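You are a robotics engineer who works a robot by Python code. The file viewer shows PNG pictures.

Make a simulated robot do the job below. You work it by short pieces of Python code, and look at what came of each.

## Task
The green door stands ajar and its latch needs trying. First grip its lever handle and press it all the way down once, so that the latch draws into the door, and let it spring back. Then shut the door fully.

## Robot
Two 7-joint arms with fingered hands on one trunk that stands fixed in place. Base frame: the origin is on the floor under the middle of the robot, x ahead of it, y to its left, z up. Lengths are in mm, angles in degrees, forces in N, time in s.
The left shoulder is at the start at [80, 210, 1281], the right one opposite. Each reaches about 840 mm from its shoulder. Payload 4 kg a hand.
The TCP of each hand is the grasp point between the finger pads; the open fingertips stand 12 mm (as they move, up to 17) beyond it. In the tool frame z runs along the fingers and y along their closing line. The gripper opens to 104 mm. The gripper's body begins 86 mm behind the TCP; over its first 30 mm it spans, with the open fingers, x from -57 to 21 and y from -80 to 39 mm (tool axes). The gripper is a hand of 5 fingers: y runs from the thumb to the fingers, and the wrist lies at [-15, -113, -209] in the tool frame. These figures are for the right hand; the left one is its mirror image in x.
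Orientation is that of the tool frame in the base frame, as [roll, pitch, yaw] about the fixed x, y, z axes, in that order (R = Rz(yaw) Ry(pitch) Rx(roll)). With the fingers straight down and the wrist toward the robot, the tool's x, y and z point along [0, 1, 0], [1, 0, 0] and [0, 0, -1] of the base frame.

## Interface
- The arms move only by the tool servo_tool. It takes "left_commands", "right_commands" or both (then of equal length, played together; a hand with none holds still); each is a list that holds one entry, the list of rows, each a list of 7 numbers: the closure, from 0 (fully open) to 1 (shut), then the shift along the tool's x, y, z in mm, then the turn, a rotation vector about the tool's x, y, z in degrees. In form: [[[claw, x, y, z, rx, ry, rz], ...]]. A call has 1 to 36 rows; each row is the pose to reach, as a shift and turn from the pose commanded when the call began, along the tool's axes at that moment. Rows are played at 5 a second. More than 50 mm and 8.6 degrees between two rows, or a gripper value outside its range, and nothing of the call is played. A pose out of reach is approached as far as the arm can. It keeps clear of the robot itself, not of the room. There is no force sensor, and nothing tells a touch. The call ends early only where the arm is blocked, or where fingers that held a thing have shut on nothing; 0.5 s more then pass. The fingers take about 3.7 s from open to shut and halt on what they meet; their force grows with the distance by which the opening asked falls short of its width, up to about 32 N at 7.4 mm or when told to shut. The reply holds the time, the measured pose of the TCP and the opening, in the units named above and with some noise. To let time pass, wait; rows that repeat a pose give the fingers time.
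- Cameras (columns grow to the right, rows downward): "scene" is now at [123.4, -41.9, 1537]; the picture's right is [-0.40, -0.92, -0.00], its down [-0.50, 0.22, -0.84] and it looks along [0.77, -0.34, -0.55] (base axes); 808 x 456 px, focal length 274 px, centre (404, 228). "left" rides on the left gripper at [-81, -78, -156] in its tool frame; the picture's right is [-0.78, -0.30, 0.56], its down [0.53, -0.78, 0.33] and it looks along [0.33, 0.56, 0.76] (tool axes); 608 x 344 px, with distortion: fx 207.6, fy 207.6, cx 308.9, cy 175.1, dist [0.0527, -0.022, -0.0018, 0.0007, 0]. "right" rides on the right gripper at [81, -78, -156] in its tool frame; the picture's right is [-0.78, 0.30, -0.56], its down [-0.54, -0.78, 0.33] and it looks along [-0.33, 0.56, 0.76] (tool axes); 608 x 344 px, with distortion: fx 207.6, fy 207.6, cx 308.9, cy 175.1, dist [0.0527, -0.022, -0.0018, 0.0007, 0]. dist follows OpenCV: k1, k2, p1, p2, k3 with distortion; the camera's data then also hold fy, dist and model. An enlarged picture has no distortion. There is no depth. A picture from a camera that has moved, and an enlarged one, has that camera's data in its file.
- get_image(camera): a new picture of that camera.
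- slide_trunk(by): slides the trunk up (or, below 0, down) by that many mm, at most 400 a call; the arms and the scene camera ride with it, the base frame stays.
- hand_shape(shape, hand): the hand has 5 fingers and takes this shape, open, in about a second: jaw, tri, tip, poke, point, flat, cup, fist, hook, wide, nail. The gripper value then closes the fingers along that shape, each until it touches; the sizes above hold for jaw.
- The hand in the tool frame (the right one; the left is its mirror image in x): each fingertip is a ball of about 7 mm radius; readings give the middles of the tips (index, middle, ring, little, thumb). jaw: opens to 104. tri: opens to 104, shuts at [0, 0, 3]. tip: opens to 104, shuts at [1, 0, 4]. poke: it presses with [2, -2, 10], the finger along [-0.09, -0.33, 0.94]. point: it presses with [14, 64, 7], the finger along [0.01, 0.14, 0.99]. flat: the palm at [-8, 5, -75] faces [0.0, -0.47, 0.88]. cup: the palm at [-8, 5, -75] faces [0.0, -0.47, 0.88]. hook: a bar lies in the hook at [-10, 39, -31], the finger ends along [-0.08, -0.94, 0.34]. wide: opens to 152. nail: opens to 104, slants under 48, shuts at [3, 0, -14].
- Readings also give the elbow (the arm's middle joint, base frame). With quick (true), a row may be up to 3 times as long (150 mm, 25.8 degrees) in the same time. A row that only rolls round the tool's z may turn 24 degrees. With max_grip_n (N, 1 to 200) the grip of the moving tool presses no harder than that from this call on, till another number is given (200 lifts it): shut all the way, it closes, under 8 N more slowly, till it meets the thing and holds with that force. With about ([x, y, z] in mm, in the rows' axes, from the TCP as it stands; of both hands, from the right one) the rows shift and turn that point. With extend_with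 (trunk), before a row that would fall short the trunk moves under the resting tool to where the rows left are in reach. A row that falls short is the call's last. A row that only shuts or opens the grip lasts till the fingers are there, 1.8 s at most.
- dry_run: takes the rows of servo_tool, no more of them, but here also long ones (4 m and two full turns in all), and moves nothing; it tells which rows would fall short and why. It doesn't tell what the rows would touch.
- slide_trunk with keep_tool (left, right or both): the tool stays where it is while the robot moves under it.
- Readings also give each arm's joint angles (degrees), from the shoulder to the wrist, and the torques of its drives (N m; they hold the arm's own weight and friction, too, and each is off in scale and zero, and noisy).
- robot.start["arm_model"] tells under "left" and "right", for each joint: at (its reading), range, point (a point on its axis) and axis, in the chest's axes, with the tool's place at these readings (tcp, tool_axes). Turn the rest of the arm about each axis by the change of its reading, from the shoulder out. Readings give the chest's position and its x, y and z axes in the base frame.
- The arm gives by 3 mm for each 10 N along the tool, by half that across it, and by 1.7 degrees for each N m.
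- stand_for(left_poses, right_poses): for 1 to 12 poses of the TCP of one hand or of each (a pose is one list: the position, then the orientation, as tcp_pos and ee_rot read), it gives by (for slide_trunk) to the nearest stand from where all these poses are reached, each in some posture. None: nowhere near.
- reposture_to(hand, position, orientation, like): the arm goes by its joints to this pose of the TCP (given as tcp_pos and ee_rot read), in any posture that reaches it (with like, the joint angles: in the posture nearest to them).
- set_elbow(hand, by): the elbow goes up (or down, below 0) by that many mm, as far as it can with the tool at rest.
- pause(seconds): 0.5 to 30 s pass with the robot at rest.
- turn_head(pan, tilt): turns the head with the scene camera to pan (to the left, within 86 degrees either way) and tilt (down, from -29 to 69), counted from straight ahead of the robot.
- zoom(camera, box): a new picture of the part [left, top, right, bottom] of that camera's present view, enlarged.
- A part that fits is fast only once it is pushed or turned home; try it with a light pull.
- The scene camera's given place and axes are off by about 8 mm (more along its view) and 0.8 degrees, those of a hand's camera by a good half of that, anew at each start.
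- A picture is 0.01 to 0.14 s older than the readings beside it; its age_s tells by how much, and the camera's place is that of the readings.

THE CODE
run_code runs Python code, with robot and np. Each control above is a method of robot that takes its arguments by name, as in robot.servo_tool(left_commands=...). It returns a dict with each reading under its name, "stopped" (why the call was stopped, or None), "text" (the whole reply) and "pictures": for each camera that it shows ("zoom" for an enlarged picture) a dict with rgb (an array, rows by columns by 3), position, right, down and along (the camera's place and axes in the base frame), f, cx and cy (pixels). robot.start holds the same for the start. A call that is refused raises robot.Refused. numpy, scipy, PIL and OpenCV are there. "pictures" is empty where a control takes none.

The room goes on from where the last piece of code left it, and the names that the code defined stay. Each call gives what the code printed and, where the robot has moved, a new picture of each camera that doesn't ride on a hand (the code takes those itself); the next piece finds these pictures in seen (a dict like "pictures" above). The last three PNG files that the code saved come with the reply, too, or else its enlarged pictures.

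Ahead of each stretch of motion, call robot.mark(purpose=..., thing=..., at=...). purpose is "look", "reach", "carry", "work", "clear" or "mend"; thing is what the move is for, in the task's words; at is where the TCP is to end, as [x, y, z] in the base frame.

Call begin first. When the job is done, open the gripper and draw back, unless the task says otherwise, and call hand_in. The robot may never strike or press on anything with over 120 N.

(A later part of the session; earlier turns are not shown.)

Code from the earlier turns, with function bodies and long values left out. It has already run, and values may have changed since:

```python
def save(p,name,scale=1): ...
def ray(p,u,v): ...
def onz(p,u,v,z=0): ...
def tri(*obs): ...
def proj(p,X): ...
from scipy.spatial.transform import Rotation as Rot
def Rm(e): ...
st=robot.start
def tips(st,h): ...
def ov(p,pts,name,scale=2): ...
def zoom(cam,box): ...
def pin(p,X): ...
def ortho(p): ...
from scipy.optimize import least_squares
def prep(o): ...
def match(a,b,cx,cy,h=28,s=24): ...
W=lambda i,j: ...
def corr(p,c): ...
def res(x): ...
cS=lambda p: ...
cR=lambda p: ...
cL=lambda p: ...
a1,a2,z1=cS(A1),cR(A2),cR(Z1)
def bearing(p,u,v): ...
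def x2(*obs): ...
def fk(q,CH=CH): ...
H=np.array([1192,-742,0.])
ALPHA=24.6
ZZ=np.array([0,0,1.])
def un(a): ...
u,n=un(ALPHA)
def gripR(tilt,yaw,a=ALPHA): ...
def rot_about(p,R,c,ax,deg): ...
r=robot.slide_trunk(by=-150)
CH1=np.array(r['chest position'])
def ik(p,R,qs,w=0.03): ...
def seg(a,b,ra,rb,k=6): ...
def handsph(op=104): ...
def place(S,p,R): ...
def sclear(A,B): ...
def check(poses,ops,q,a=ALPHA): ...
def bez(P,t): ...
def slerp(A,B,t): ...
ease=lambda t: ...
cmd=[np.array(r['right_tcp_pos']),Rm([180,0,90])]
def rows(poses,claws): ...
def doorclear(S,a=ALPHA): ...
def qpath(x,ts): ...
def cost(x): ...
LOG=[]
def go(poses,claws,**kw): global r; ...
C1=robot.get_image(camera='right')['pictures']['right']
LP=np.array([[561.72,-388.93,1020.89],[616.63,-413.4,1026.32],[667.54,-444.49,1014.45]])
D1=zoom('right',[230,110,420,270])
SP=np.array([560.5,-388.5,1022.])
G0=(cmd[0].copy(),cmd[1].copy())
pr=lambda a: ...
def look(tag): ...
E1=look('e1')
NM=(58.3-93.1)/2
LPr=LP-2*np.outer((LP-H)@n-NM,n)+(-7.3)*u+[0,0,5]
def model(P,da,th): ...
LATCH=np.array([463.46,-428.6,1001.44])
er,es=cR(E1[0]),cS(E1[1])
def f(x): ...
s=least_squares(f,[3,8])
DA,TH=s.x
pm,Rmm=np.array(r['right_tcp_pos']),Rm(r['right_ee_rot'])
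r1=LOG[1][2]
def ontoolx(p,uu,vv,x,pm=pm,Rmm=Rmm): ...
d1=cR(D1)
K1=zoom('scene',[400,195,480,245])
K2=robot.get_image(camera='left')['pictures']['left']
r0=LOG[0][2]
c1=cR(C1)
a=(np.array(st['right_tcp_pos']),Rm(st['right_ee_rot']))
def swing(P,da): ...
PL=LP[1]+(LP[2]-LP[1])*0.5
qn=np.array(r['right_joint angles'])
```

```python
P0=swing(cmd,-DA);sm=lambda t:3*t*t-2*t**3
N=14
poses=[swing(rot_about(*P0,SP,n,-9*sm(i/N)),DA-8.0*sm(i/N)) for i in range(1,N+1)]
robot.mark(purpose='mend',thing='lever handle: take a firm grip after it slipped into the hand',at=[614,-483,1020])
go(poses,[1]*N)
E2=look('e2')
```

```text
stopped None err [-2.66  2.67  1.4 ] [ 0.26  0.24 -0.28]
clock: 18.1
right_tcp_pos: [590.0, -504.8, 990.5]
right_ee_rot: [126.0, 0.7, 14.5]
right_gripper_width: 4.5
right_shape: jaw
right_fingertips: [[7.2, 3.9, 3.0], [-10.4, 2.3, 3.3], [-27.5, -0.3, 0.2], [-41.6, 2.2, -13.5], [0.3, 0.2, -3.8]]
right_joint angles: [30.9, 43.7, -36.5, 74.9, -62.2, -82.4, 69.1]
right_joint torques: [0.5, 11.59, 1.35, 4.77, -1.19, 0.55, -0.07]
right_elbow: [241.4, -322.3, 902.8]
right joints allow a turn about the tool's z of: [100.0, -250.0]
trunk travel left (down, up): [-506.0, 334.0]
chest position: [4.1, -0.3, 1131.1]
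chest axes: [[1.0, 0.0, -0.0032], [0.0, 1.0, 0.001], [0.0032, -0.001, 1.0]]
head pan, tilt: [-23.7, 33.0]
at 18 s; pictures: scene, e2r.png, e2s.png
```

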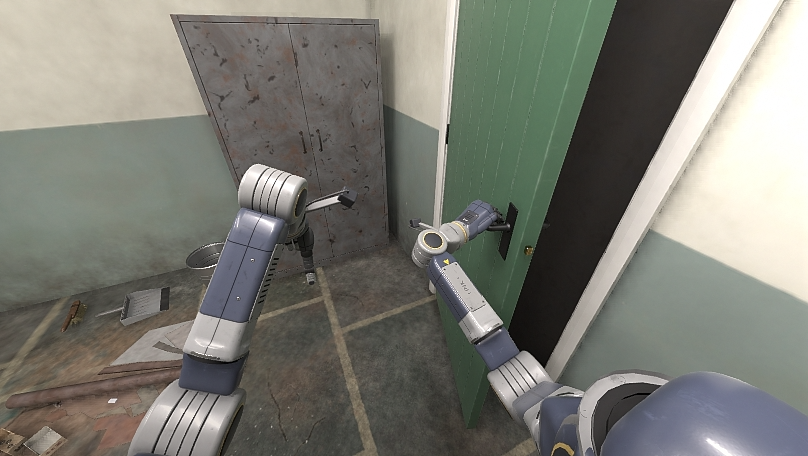

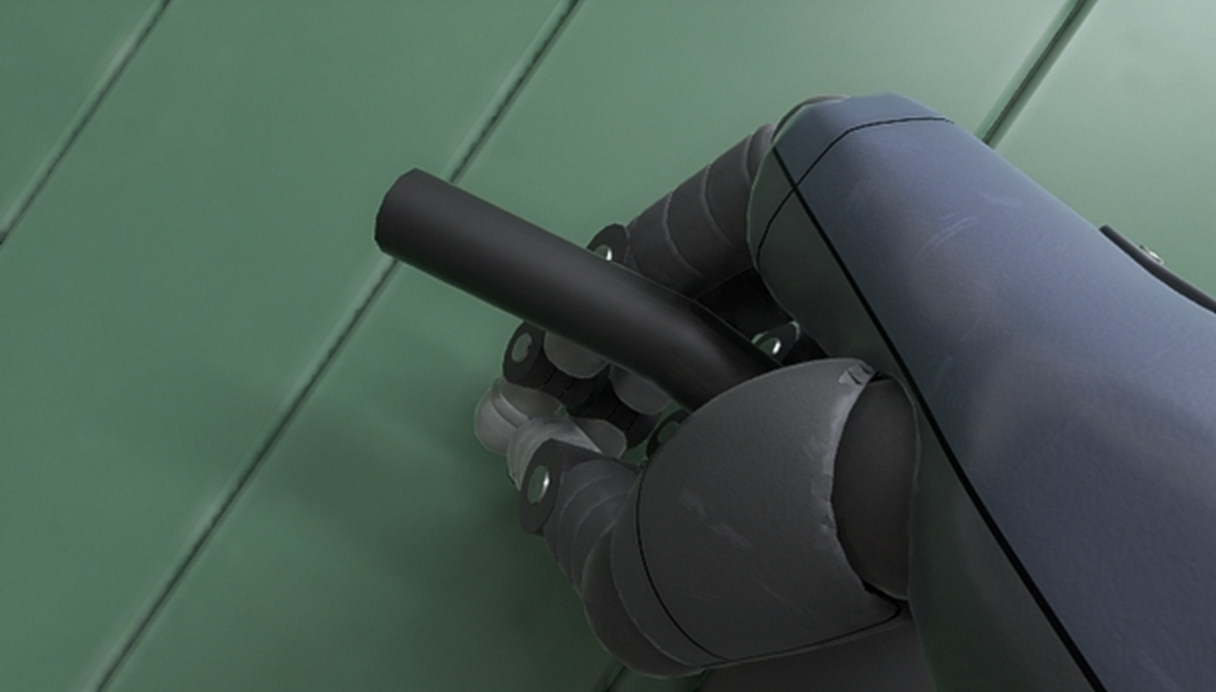

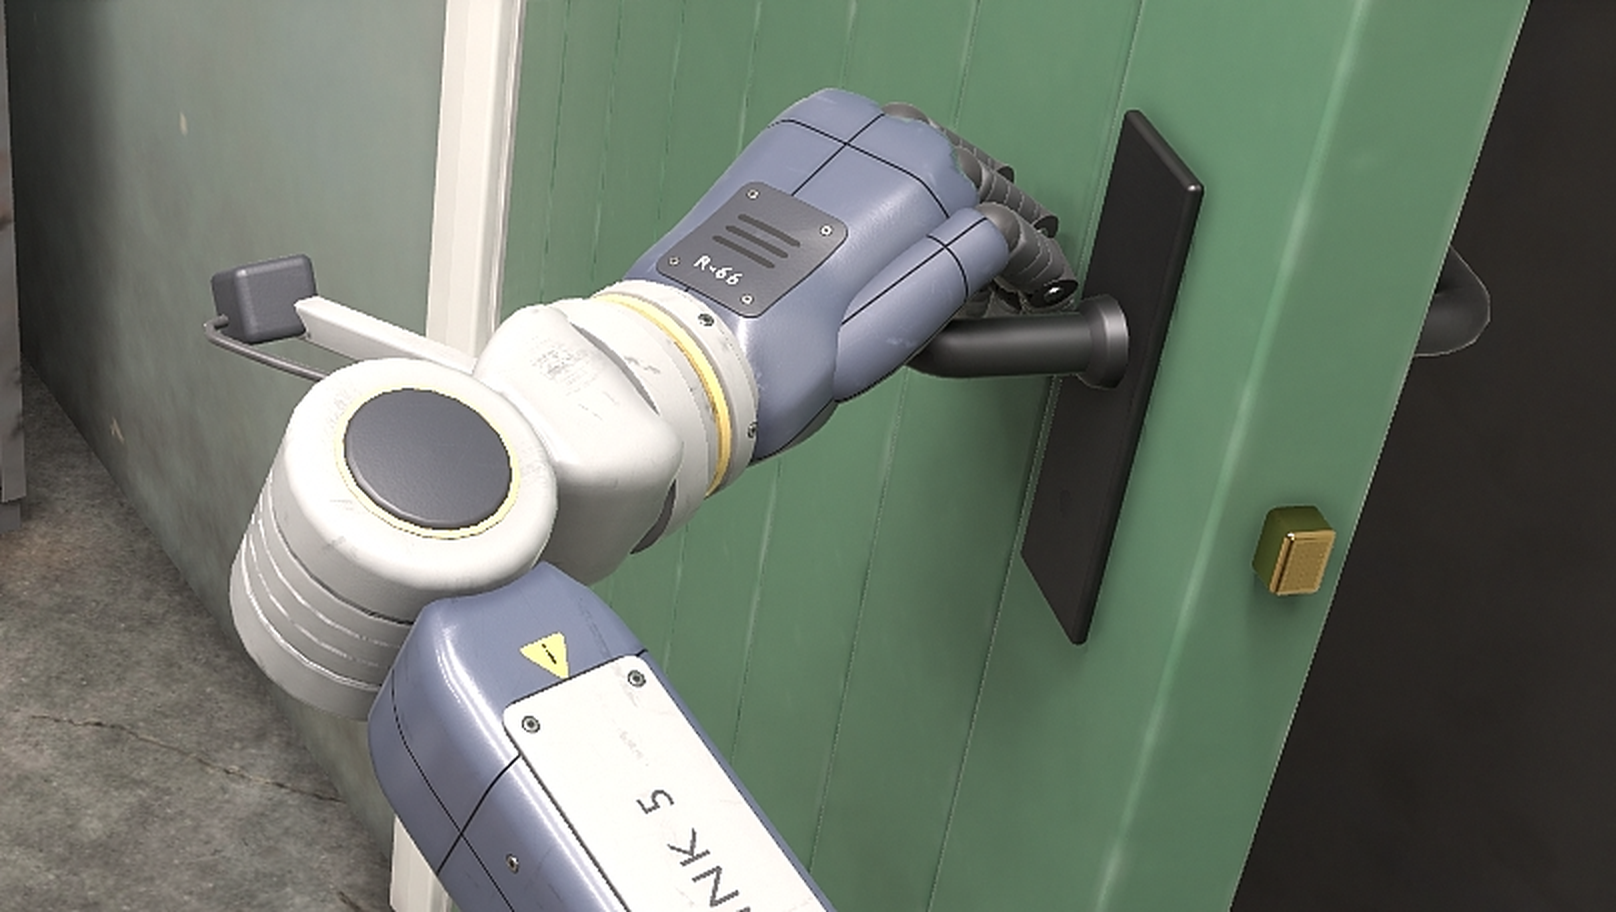

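```python
er,es=cR(E2[0]),cS(E2[1])
def f(x):
    M=model(LP,*x)
    return np.r_[(pin(er,M[2])[0]*2-[390,211])/5,(pin(er,M[1])[0]*2-[672,340])/8,(pin(es,model(LATCH,x[0],0))[0]*2-[1303,563])[0]/3]
s=least_squares(f,[-5,0]);print(s.x,s.fun);DA,TH=s.x
pm,Rmm=np.array(r['right_tcp_pos']),Rm(r['right_ee_rot'])
print('lever in tool',(model(LP,DA,0)-pm)@Rmm)
def hand2(w):
    I=lambda *v:np.interp(w,[0,10,72,104],v)
    ty=I(3,12,42,58);dy=I(12,20,44,52);py=I(27,31,44,44);S=[]
    for x,dz,up in((7,0,0),(-11,1,5),(-28,-3,3)):
        S+=[seg([x,ty,4+dz],[x,dy+up,-11+dz],7,7.5,4),seg([x,dy+up,-11+dz],[x,py+up*1.5,-33+dz],7.5,8.5,4),seg([x,py+up*1.5,-33+dz],[x,31,-74],8.5,10,5)]
    S+=[seg([-42,ty,-13],[-44,I(24,26,36,40),-42],7,8.5,6),seg([-44,I(24,26,36,40),-42],[-46,22,-76],8.5,10,5)]
    S+=[seg([0,I(-3,-12,-42,-59),2],[0,I(-14,-22,-46,-58),-21],8,10,5),seg([0,I(-14,-22,-46,-58),-21],[0,I(-28,-30,-42,-46),-52],10,12,5),seg([0,I(-28,-30,-42,-46),-52],[0,-25,-88],13,17,5)]
    return np.vstack(S)
M=model(LP,DA,0);ud,nd=un(ALPHA+DA)
LEV=np.vstack([seg(M[0]-nd*58,M[0],8,8,12),seg(M[0],M[1],8,8,14),seg(M[1],M[2],8,8,14)])
R2=gripR(-2,16);T=swing((PL-R2[:,2]*1.0,R2),DA)
print('T',T[0],np.degrees(Rot.from_matrix(T[1]@cmd[1].T).magnitude()))
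N=12
PLd=model(PL,DA,0);l0=(PLd-cmd[0])@cmd[1];l1=(PLd-T[0])@T[1];print(l0,l1)
poses=[];ws=[]
for i in range(1,N+1):
    t=sm(i/N);R=slerp(cmd[1],T[1],t);l=l0+(l1-l0)*t
    poses.append((PLd-R@l,R));ws.append(min(32,4.5*i))
    S=place(hand2(max(0,ws[-1]-(6 if i<8 else 0))),*poses[-1])
    print(i,poses[-1][0].round(0),ws[-1],'door %.0f lever %.0f'%(doorclear(S,ALPHA+DA),sclear(S,LEV)),((M-poses[-1][0])@R).round(0).tolist())
print(robot.dry_run(right_commands=rows(poses,[1-w/104 for w in ws]))['text'])
print(ik(*T,np.array(r['right_joint angles'])))
```

```text
[-5.24  0.11] [-1.49 -0.25  2.02 -0.37  0.37]
lever in tool [[-42.2  -16.68 -73.79]
 [  7.99   7.6  -50.66]
 [ 53.38  21.29 -12.55]]
T [ 615.84 -479.49 1020.35] 41.45683576159816
[ 28.95  13.86 -34.81] [-0.  0.  1.]
1 [ 593. -507.  990.] 4.5 door -4 lever 3 [[-45.0, -17.0, -77.0], [6.0, 7.0, -53.0], [51.0, 20.0, -15.0]]
2 [ 594. -506.  993.] 9.0 door -3 lever 4 [[-47.0, -16.0, -75.0], [4.0, 7.0, -51.0], [50.0, 19.0, -13.0]]
3 [ 595. -505.  996.] 13.5 door -2 lever 5 [[-51.0, -14.0, -71.0], [1.0, 7.0, -48.0], [48.0, 16.0, -11.0]]
4 [ 597. -503. 1001.] 18.0 door 0 lever 4 [[-55.0, -12.0, -67.0], [-3.0, 7.0, -44.0], [46.0, 13.0, -7.0]]
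5 [ 600. -500. 1005.] 22.5 door 5 lever 4 [[-60.0, -9.0, -61.0], [-7.0, 7.0, -39.0], [43.0, 10.0, -4.0]]
6 [ 602. -496. 1009.] 27.0 door 11 lever 4 [[-66.0, -7.0, -55.0], [-11.0, 7.0, -33.0], [40.0, 7.0, -0.0]]
7 [ 605. -492. 1013.] 31.5 door 17 lever 5 [[-71.0, -5.0, -49.0], [-15.0, 7.0, -28.0], [37.0, 3.0, 3.0]]
8 [ 608. -488. 1016.] 32 door 23 lever 7 [[-75.0, -3.0, -42.0], [-19.0, 7.0, -23.0], [34.0, 0.0, 6.0]]
9 [ 611. -485. 1018.] 32 door 30 lever 5 [[-79.0, -1.0, -36.0], [-23.0, 7.0, -18.0], [32.0, -2.0, 9.0]]
10 [ 614. -482. 1019.] 32 door 35 lever 4 [[-83.0, -0.0, -31.0], [-25.0, 6.0, -14.0], [29.0, -4.0, 11.0]]
11 [ 615. -480. 1020.] 32 door 39 lever 3 [[-85.0, 0.0, -28.0], [-27.0, 6.0, -11.0], [28.0, -6.0, 12.0]]
12 [ 616. -479. 1020.] 32 door 40 lever 3 [[-85.0, 1.0, -27.0], [-28.0, 6.0, -10.0], [28.0, -6.0, 12.0]]
every row is in reach
right fingertips at the last pose, as now bent (base frame): [[621.0, -482.0, 1025.0], [604.0, -481.0, 1022.0], [587.0, -477.0, 1020.0], [573.0, -463.0, 1022.0], [615.0, -474.0, 1019.0]]
(array([  15.12,   60.27,  -51.19,   19.7 ,  -82.26, -103.05,  100.04]), np.float64(0.08323611069398443))
at 18 s; pictures: scene
```

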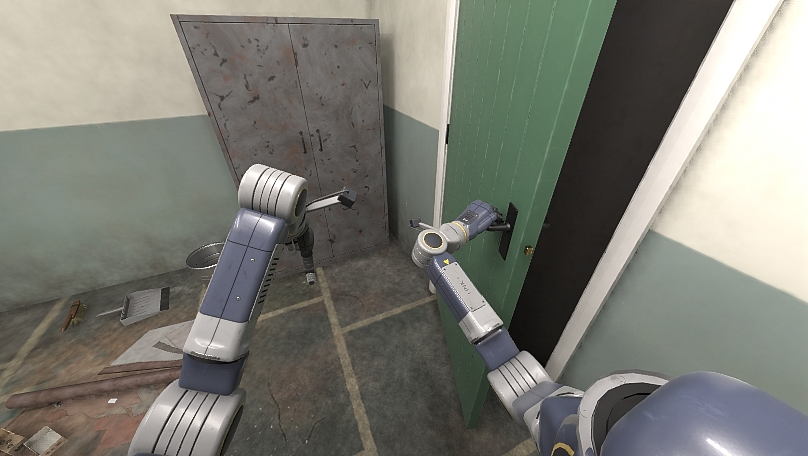

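```python
R2=Rot.from_rotvec(n*np.radians(7)).as_matrix()@gripR(-3,14);T=swing((PL-R2[:,2]*1.5,R2),DA)
l1=(PLd-T[0])@T[1];N=13
poses=[];ws=[]
for i in range(1,N+1):
    t=sm(i/N);R=slerp(cmd[1],T[1],t);l=l0+(l1-l0)*t
    poses.append((PLd-R@l,R));ws.append(min(40,4.5*i))
    S=place(hand2(max(0,ws[-1]-(6 if i<10 else 0))),*poses[-1])
    print(i,'door %.0f lever %.0f'%(doorclear(S,ALPHA+DA),sclear(S,LEV)),end='; ')
cl=[1-w/104 for w in ws]
d=robot.dry_run(right_commands=rows(poses,cl))['text'];print(d,ik(*T,np.array(r['right_joint angles'])))
assert d.startswith('every row')
go(poses,cl)
E3=look('e3')
ov(cR(E3[0]),np.vstack([M,tips(r,'right')]),'e3r.png');ov(cS(E3[1]),np.vstack([M,tips(r,'right')]),'e3s.png')
```

```text
1 door -4 lever 3; 2 door -4 lever 4; 3 door -3 lever 5; 4 door -1 lever 5; 5 door 3 lever 5; 6 door 8 lever 5; 7 door 14 lever 5; 8 door 20 lever 6; 9 door 27 lever 8; 10 door 33 lever 11; 11 door 37 lever 11; 12 door 41 lever 11; 13 door 42 lever 10; every row is in reach
right fingertips at the last pose, as now bent (base frame): [[622.0, -481.0, 1024.0], [605.0, -480.0, 1023.0], [588.0, -475.0, 1023.0], [574.0, -461.0, 1027.0], [615.0, -474.0, 1019.0]] (array([  17.59,   58.27,  -51.41,   26.14,  -83.43, -100.37,   89.93]), np.float64(0.057444269739147374))
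stopped None err [-2.12  0.5  -0.45] [-0.07  0.19  0.07]
clock: 21.9
right_tcp_pos: [613.8, -478.5, 1019.9]
right_ee_rot: [88.7, 7.7, -5.2]
right_gripper_width: 39.3
right_shape: jaw
right_fingertips: [[5.9, 26.8, 3.4], [-10.6, 27.5, 3.7], [-27.8, 27.3, 0.9], [-42.5, 29.7, -12.0], [-0.7, -28.2, 2.3]]
right_joint angles: [18.7, 55.8, -47.4, 30.8, -88.7, -99.5, 87.5]
right_joint torques: [-0.07, 13.71, 0.89, 4.27, -0.94, -0.17, -0.04]
right_elbow: [303.3, -301.4, 952.5]
right joints allow a turn about the tool's z of: [10.0, -180.0]
trunk travel left (down, up): [-506.0, 334.0]
chest position: [4.4, -0.3, 1131.1]
chest axes: [[1.0, 0.0, -0.0034], [0.0, 1.0, 0.001], [0.0034, -0.001, 1.0]]
head pan, tilt: [-23.7, 33.0]
at 22 s; pictures: scene, e3r.png, e3s.png
```

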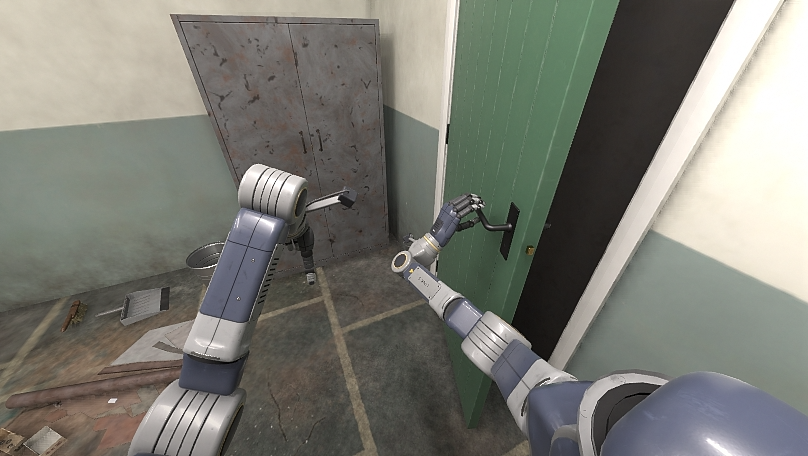

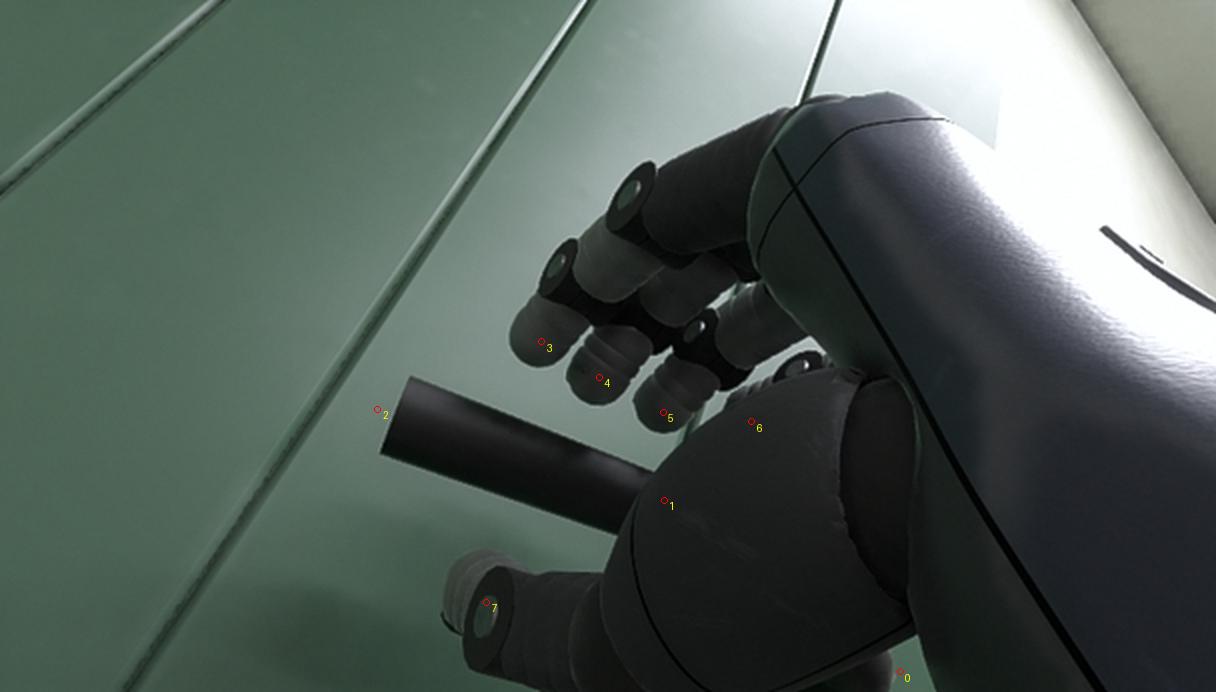

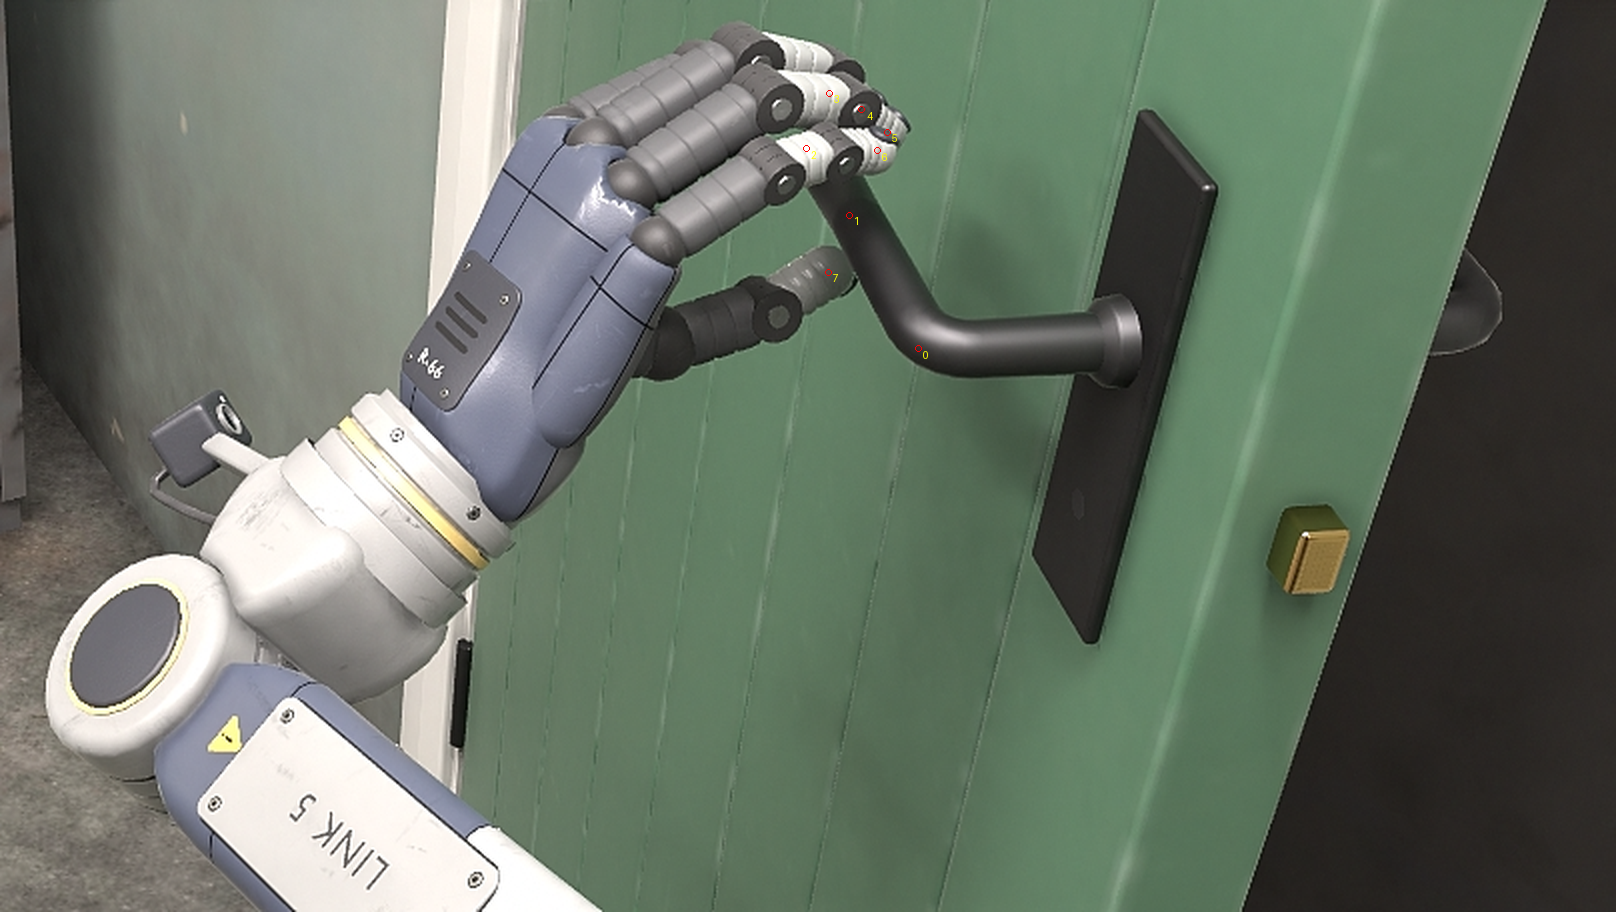

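```python
er,es=cR(E3[0]),cS(E3[1])
s=least_squares(lambda x:[(pin(es,model(LATCH,x[0],0))[0]*2-[1317,562])[0]],[-5]);DA=s.x[0];print(DA)
pm,Rmm=np.array(r['right_tcp_pos']),Rm(r['right_ee_rot'])
M=model(LP,DA,0);print((M-pm)@Rmm,(model(PL,DA,0)-pm)@Rmm,pin(es,M)*2,pin(er,M)*2)
o,d1_=ray(er,397/2,420/2);_,d2_=ray(er,631/2,504/2);pn=np.cross(d1_,d2_)
for uv in((841,185),(860,215)):
    o2,d=ray(es,uv[0]/2,uv[1]/2);X=o2+d*((o-o2)@pn)/(d@pn);print((X-pm)@Rmm)
```

```text
-5.462342986013618
[[-84.39  -9.95 -20.58]
 [-27.15   2.95  -6.39]
 [ 29.72  -1.81  14.64]] [1.28 0.57 4.12] [[928.78 348.49]
 [858.11 215.31]
 [813.63 148.53]] [[892.2  674.16]
 [659.25 504.38]
 [375.93 414.4 ]]
[-1.8   0.35  4.21]
[-24.32   1.38  -3.86]
at 22 s; pictures: none, as the robot has not moved
```

```python
p1=cmd[0]+cmd[1][:,2]*1.8
go([(cmd[0]+cmd[1][:,2]*1.0,cmd[1]),(p1,cmd[1]),(p1,cmd[1])],[0.67,0.72,1.0])
E4=look('e4')
```

```text
stopped None err [-2.16 -0.21 -1.69] [0.14 0.37 0.14]
clock: 24.1
right_tcp_pos: [613.6, -481.0, 1018.7]
right_ee_rot: [88.9, 7.9, -5.1]
right_gripper_width: 15.0
right_shape: jaw
right_fingertips: [[5.6, 12.7, 1.2], [-10.9, 13.8, 3.2], [-26.6, 13.2, 0.0], [-42.4, 14.2, -12.1], [0.3, -11.2, 1.7]]
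right_joint angles: [19.0, 55.6, -47.5, 31.1, -88.6, -99.2, 87.4]
right_joint torques: [1.34, 18.46, 0.78, 5.49, -2.37, -0.11, -0.02]
right_elbow: [303.1, -302.3, 952.3]
right joints allow a turn about the tool's z of: [10.0, -180.0]
trunk travel left (down, up): [-506.0, 334.0]
chest position: [3.7, -1.7, 1131.0]
chest axes: [[1.0, 0.0, -0.004], [0.0, 1.0, 0.0014], [0.004, -0.0014, 1.0]]
head pan, tilt: [-23.7, 33.0]
at 24 s; pictures: scene, e4r.png, e4s.png
```

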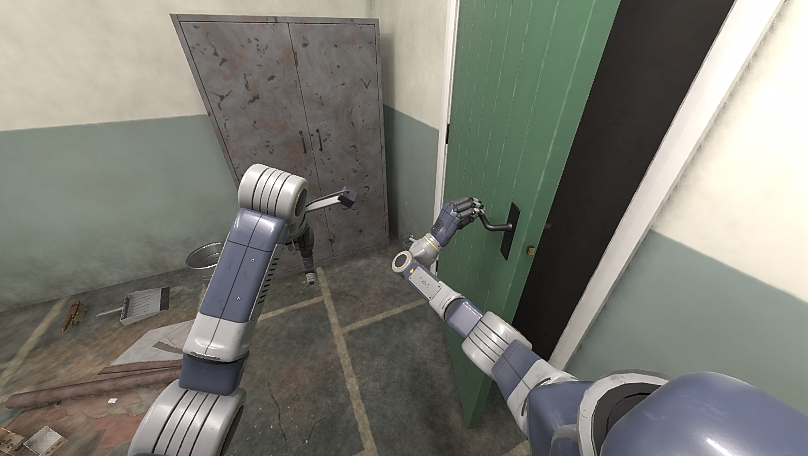

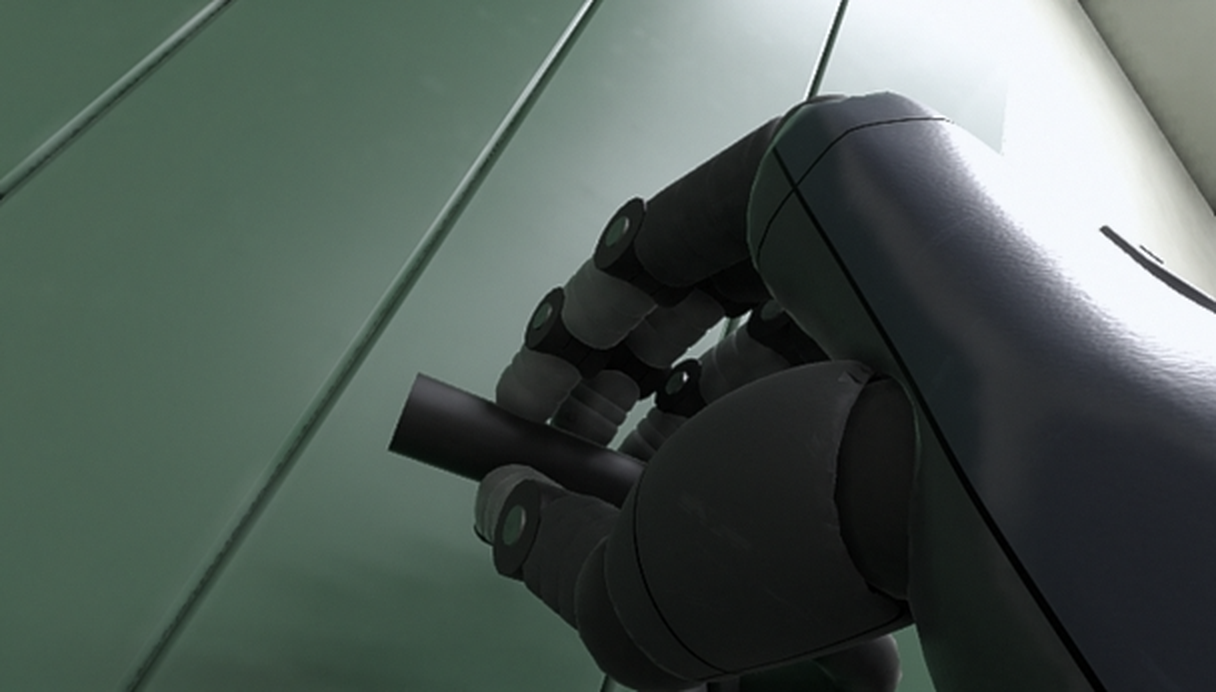

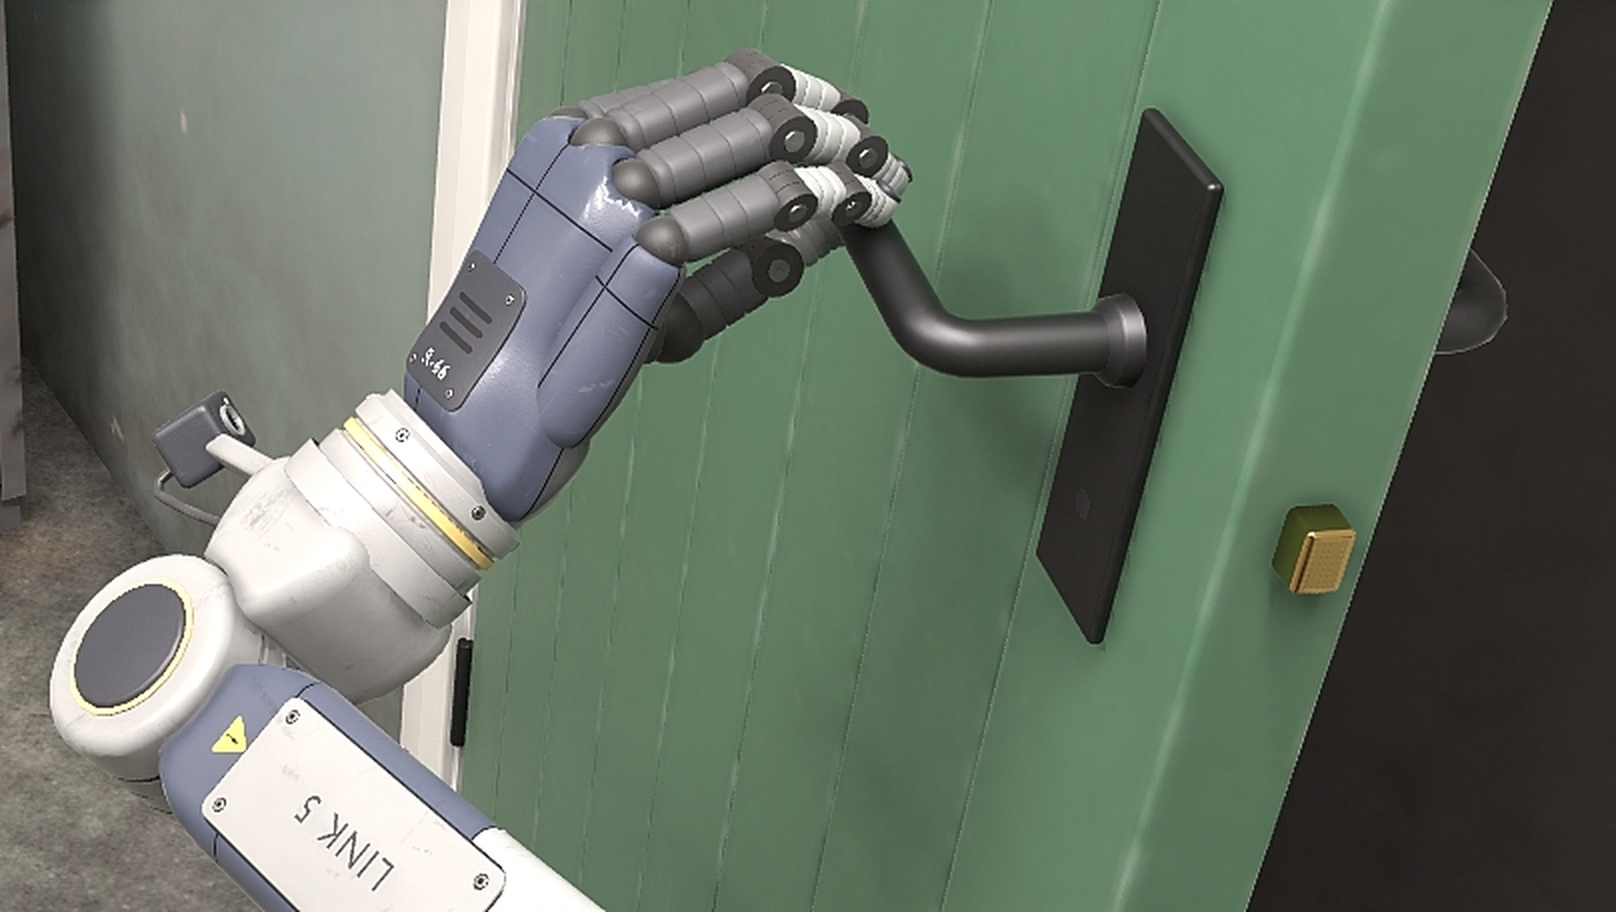

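```python
DA=-5.53;ud,nd=un(ALPHA+DA);SPd=model(SP,DA,0)+np.array([2,0,0.3])
G1=(cmd[0].copy(),cmd[1].copy());pr=lambda a:rot_about(*G1,SPd,nd,a)
robot.mark(purpose='work',thing='lever handle: press it all the way down',at=[float(v) for v in pr(45)[0]])
go([pr(a) for a in (1.5,4,7.5,11.5,15.5,19.5,23.5,27,30,32)],[1]*10)
def look(tag):
    a=zoom('right',[230,110,420,270]);save(a,tag+'r.png',2)
    b=zoom('scene',[450,192,550,268]);save(b,tag+'s.png',2)
    return a,b
E5=look('e5')
```

```text
stopped None err [-0.75  0.91  2.04] [-0.14  0.21  0.1 ]
clock: 26.5
right_tcp_pos: [601.2, -475.1, 975.3]
right_ee_rot: [97.9, 38.6, -1.5]
right_gripper_width: 14.9
right_shape: jaw
right_fingertips: [[5.8, 14.0, 2.7], [-11.2, 15.0, 3.4], [-26.6, 13.2, 0.0], [-42.4, 14.2, -12.1], [0.7, -8.8, 0.5]]
right_joint angles: [28.0, 43.5, -47.9, 57.4, -81.9, -83.6, 50.5]
right_joint torques: [1.88, 9.6, 2.11, 5.01, -0.84, -1.23, -0.21]
right_elbow: [248.5, -315.5, 904.9]
right joints allow a turn about the tool's z of: [40.0, -160.0]
trunk travel left (down, up): [-506.0, 334.0]
chest position: [3.4, -1.3, 1131.1]
chest axes: [[1.0, 0.0001, -0.0037], [-0.0001, 1.0, 0.001], [0.0037, -0.001, 1.0]]
head pan, tilt: [-23.7, 33.0]
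at 26 s; pictures: scene, e5r.png, e5s.png
```

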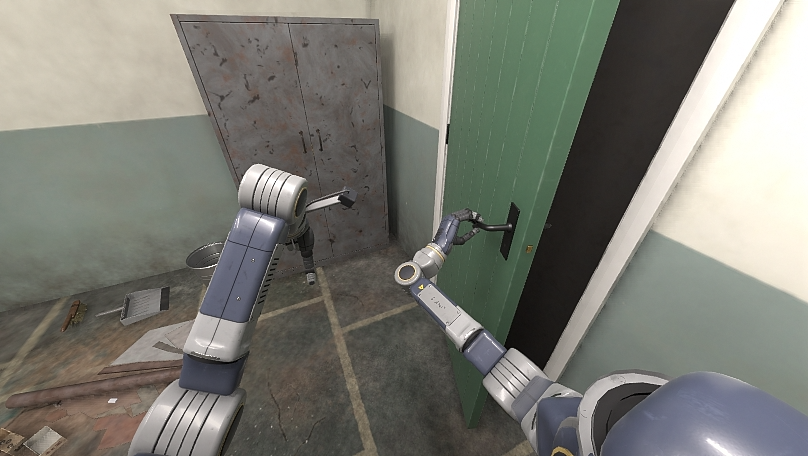

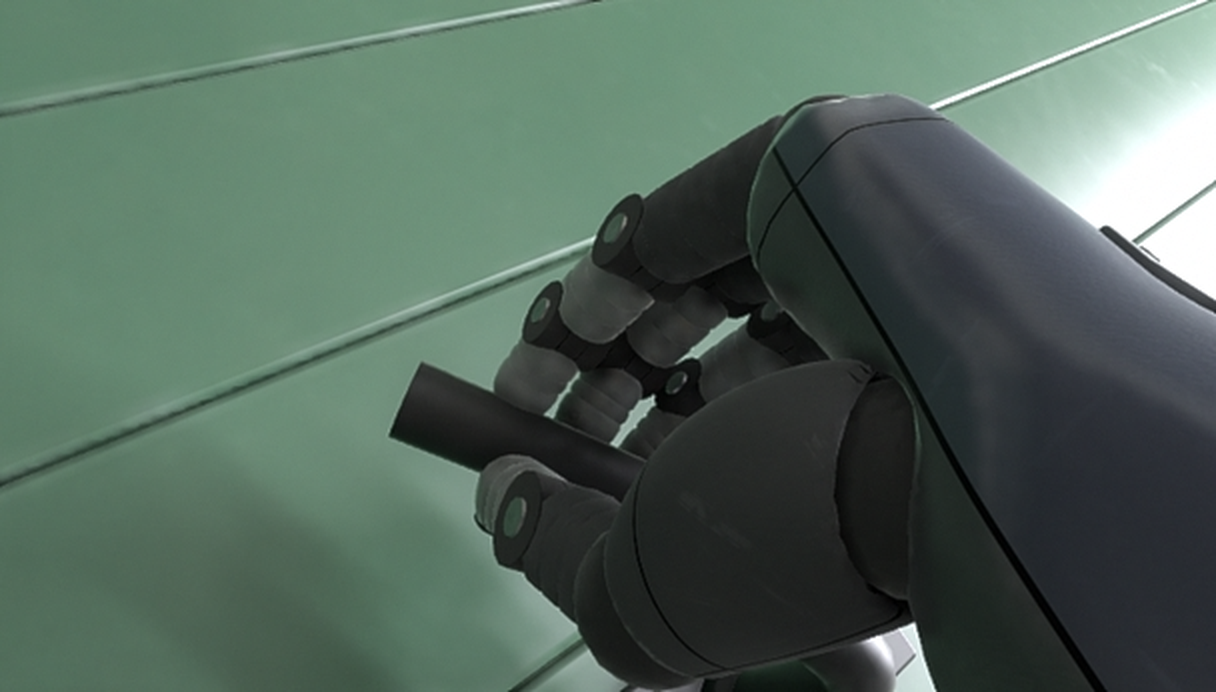

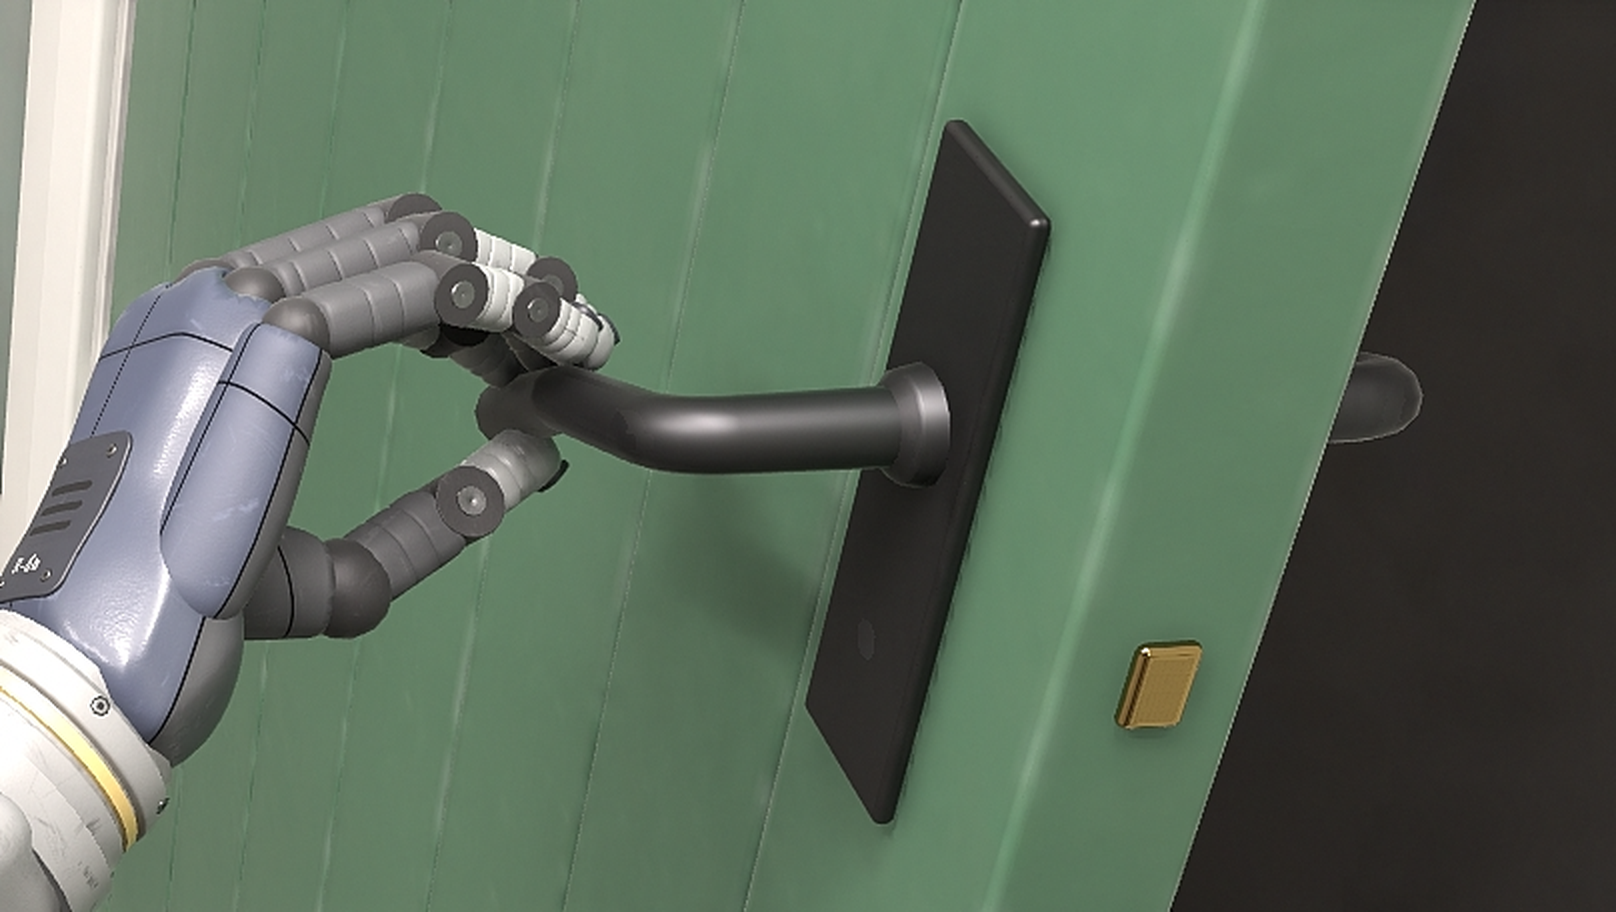

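```python
go([pr(a) for a in (34,37,40,42,43)],[1]*5)
E6=look('e6')
```

```text
stopped None err [0.59 0.91 3.13] [-0.01  0.21  0.61]
clock: 27.9
right_tcp_pos: [592.4, -471.6, 963.0]
right_ee_rot: [103.1, 49.0, 2.6]
right_gripper_width: 14.4
right_shape: jaw
right_fingertips: [[5.8, 14.0, 2.7], [-11.2, 15.0, 3.4], [-26.6, 13.2, 0.0], [-42.4, 14.2, -12.1], [0.7, -8.8, 0.5]]
right_joint angles: [29.7, 40.2, -46.8, 65.0, -76.9, -80.0, 36.9]
right_joint torques: [0.51, 10.29, 2.55, 4.71, -0.93, -1.29, -0.2]
right_elbow: [234.8, -312.5, 894.5]
right joints allow a turn about the tool's z of: [50.0, -150.0]
trunk travel left (down, up): [-506.0, 334.0]
chest position: [3.5, -1.5, 1131.1]
chest axes: [[1.0, 0.0001, -0.0038], [-0.0001, 1.0, 0.0011], [0.0038, -0.0011, 1.0]]
head pan, tilt: [-23.7, 33.0]
at 28 s; pictures: scene, e6r.png, e6s.png
```

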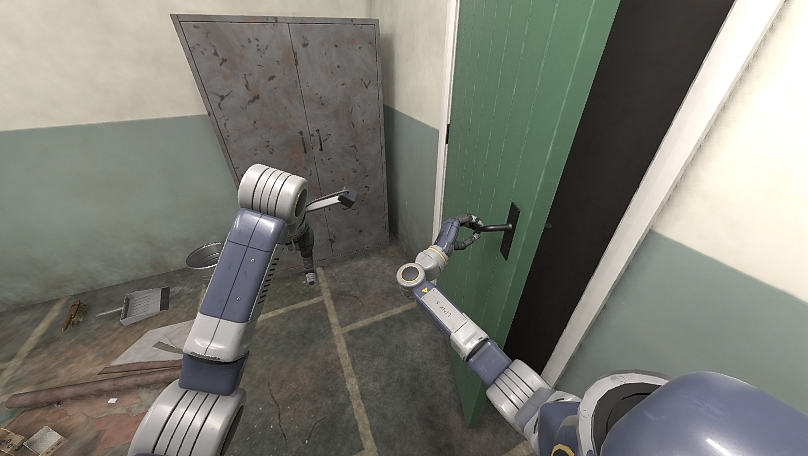

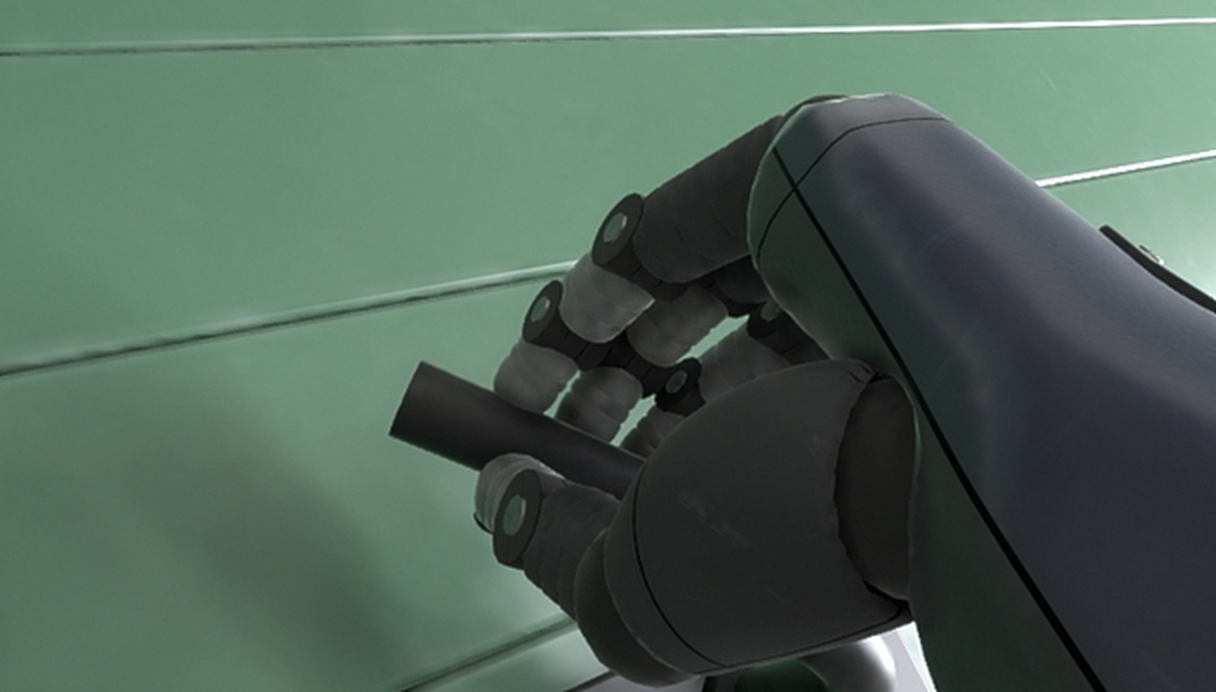

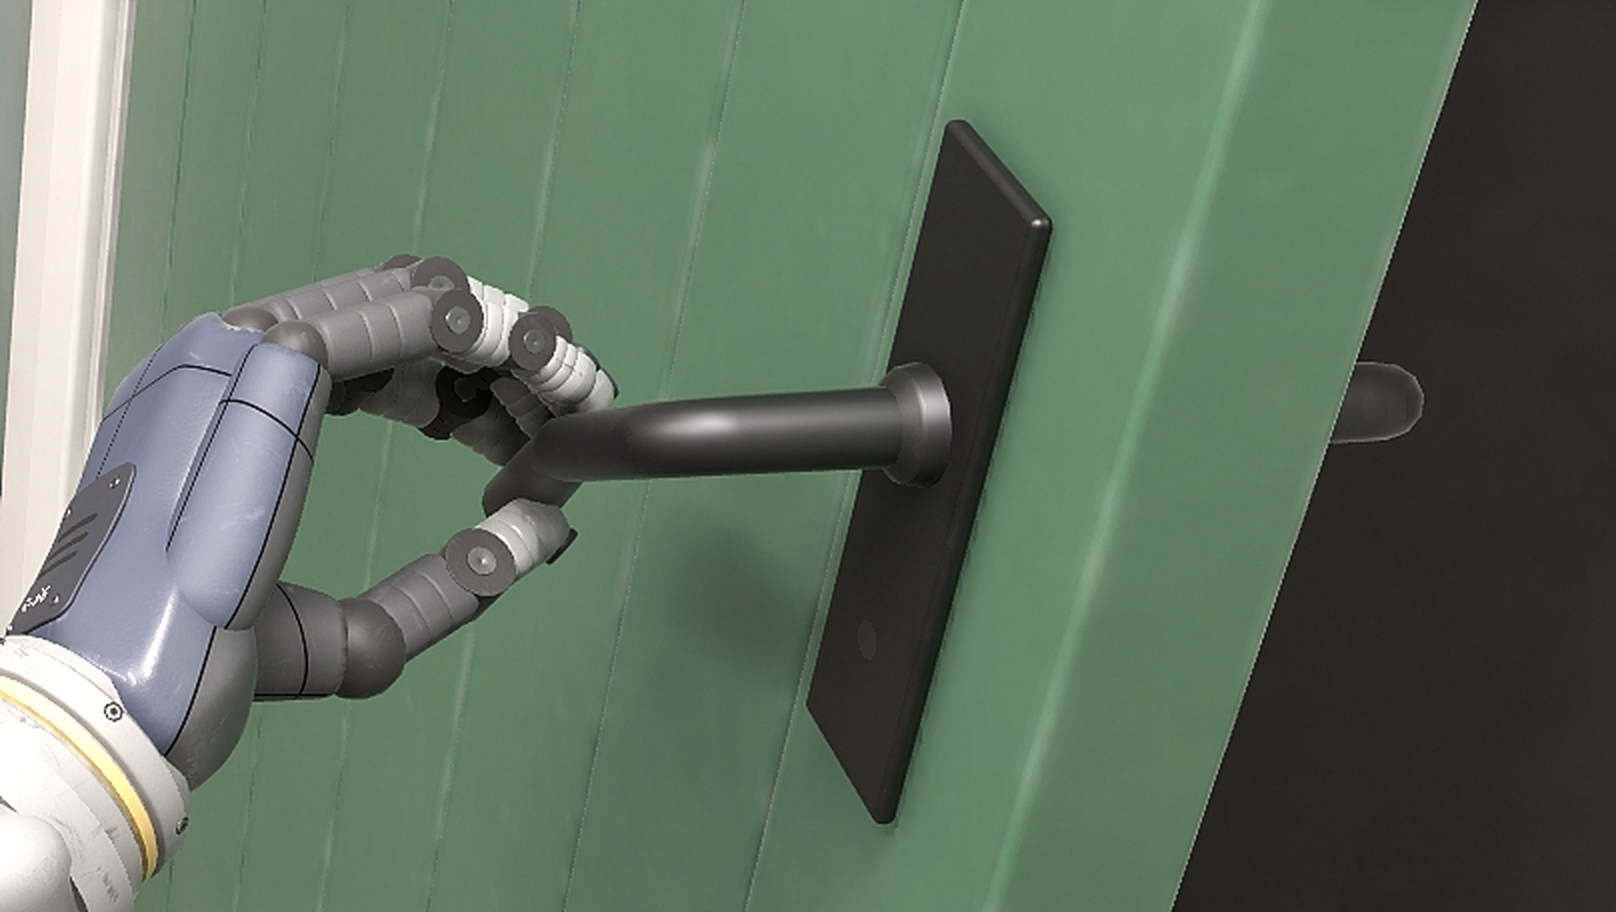

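```python
go([pr(a) for a in (45,47,49,50)],[1]*4)
E7=look('e7')
```

```text
stopped None err [3.23 0.07 5.58] [-0.11 -0.05  0.8 ]
clock: 29.2
right_tcp_pos: [587.4, -469.8, 958.1]
right_ee_rot: [107.3, 55.2, 6.1]
right_gripper_width: 16.6
right_shape: jaw
right_fingertips: [[0.5, 19.0, 3.7], [-12.6, 18.6, 4.2], [-29.2, 16.4, 0.8], [-42.4, 14.2, -12.1], [2.8, -0.8, -1.8]]
right_joint angles: [31.2, 39.5, -47.4, 69.2, -71.9, -79.1, 27.8]
right_joint torques: [1.72, 4.55, 2.33, 4.16, -0.03, -3.24, -0.22]
right_elbow: [226.0, -314.3, 893.8]
right joints allow a turn about the tool's z of: [60.0, -140.0]
trunk travel left (down, up): [-506.0, 334.0]
chest position: [5.2, -0.7, 1131.3]
chest axes: [[1.0, 0.0001, -0.0048], [-0.0001, 1.0, 0.0012], [0.0048, -0.0012, 1.0]]
head pan, tilt: [-23.7, 33.0]
at 29 s; pictures: scene, e7r.png, e7s.png
```

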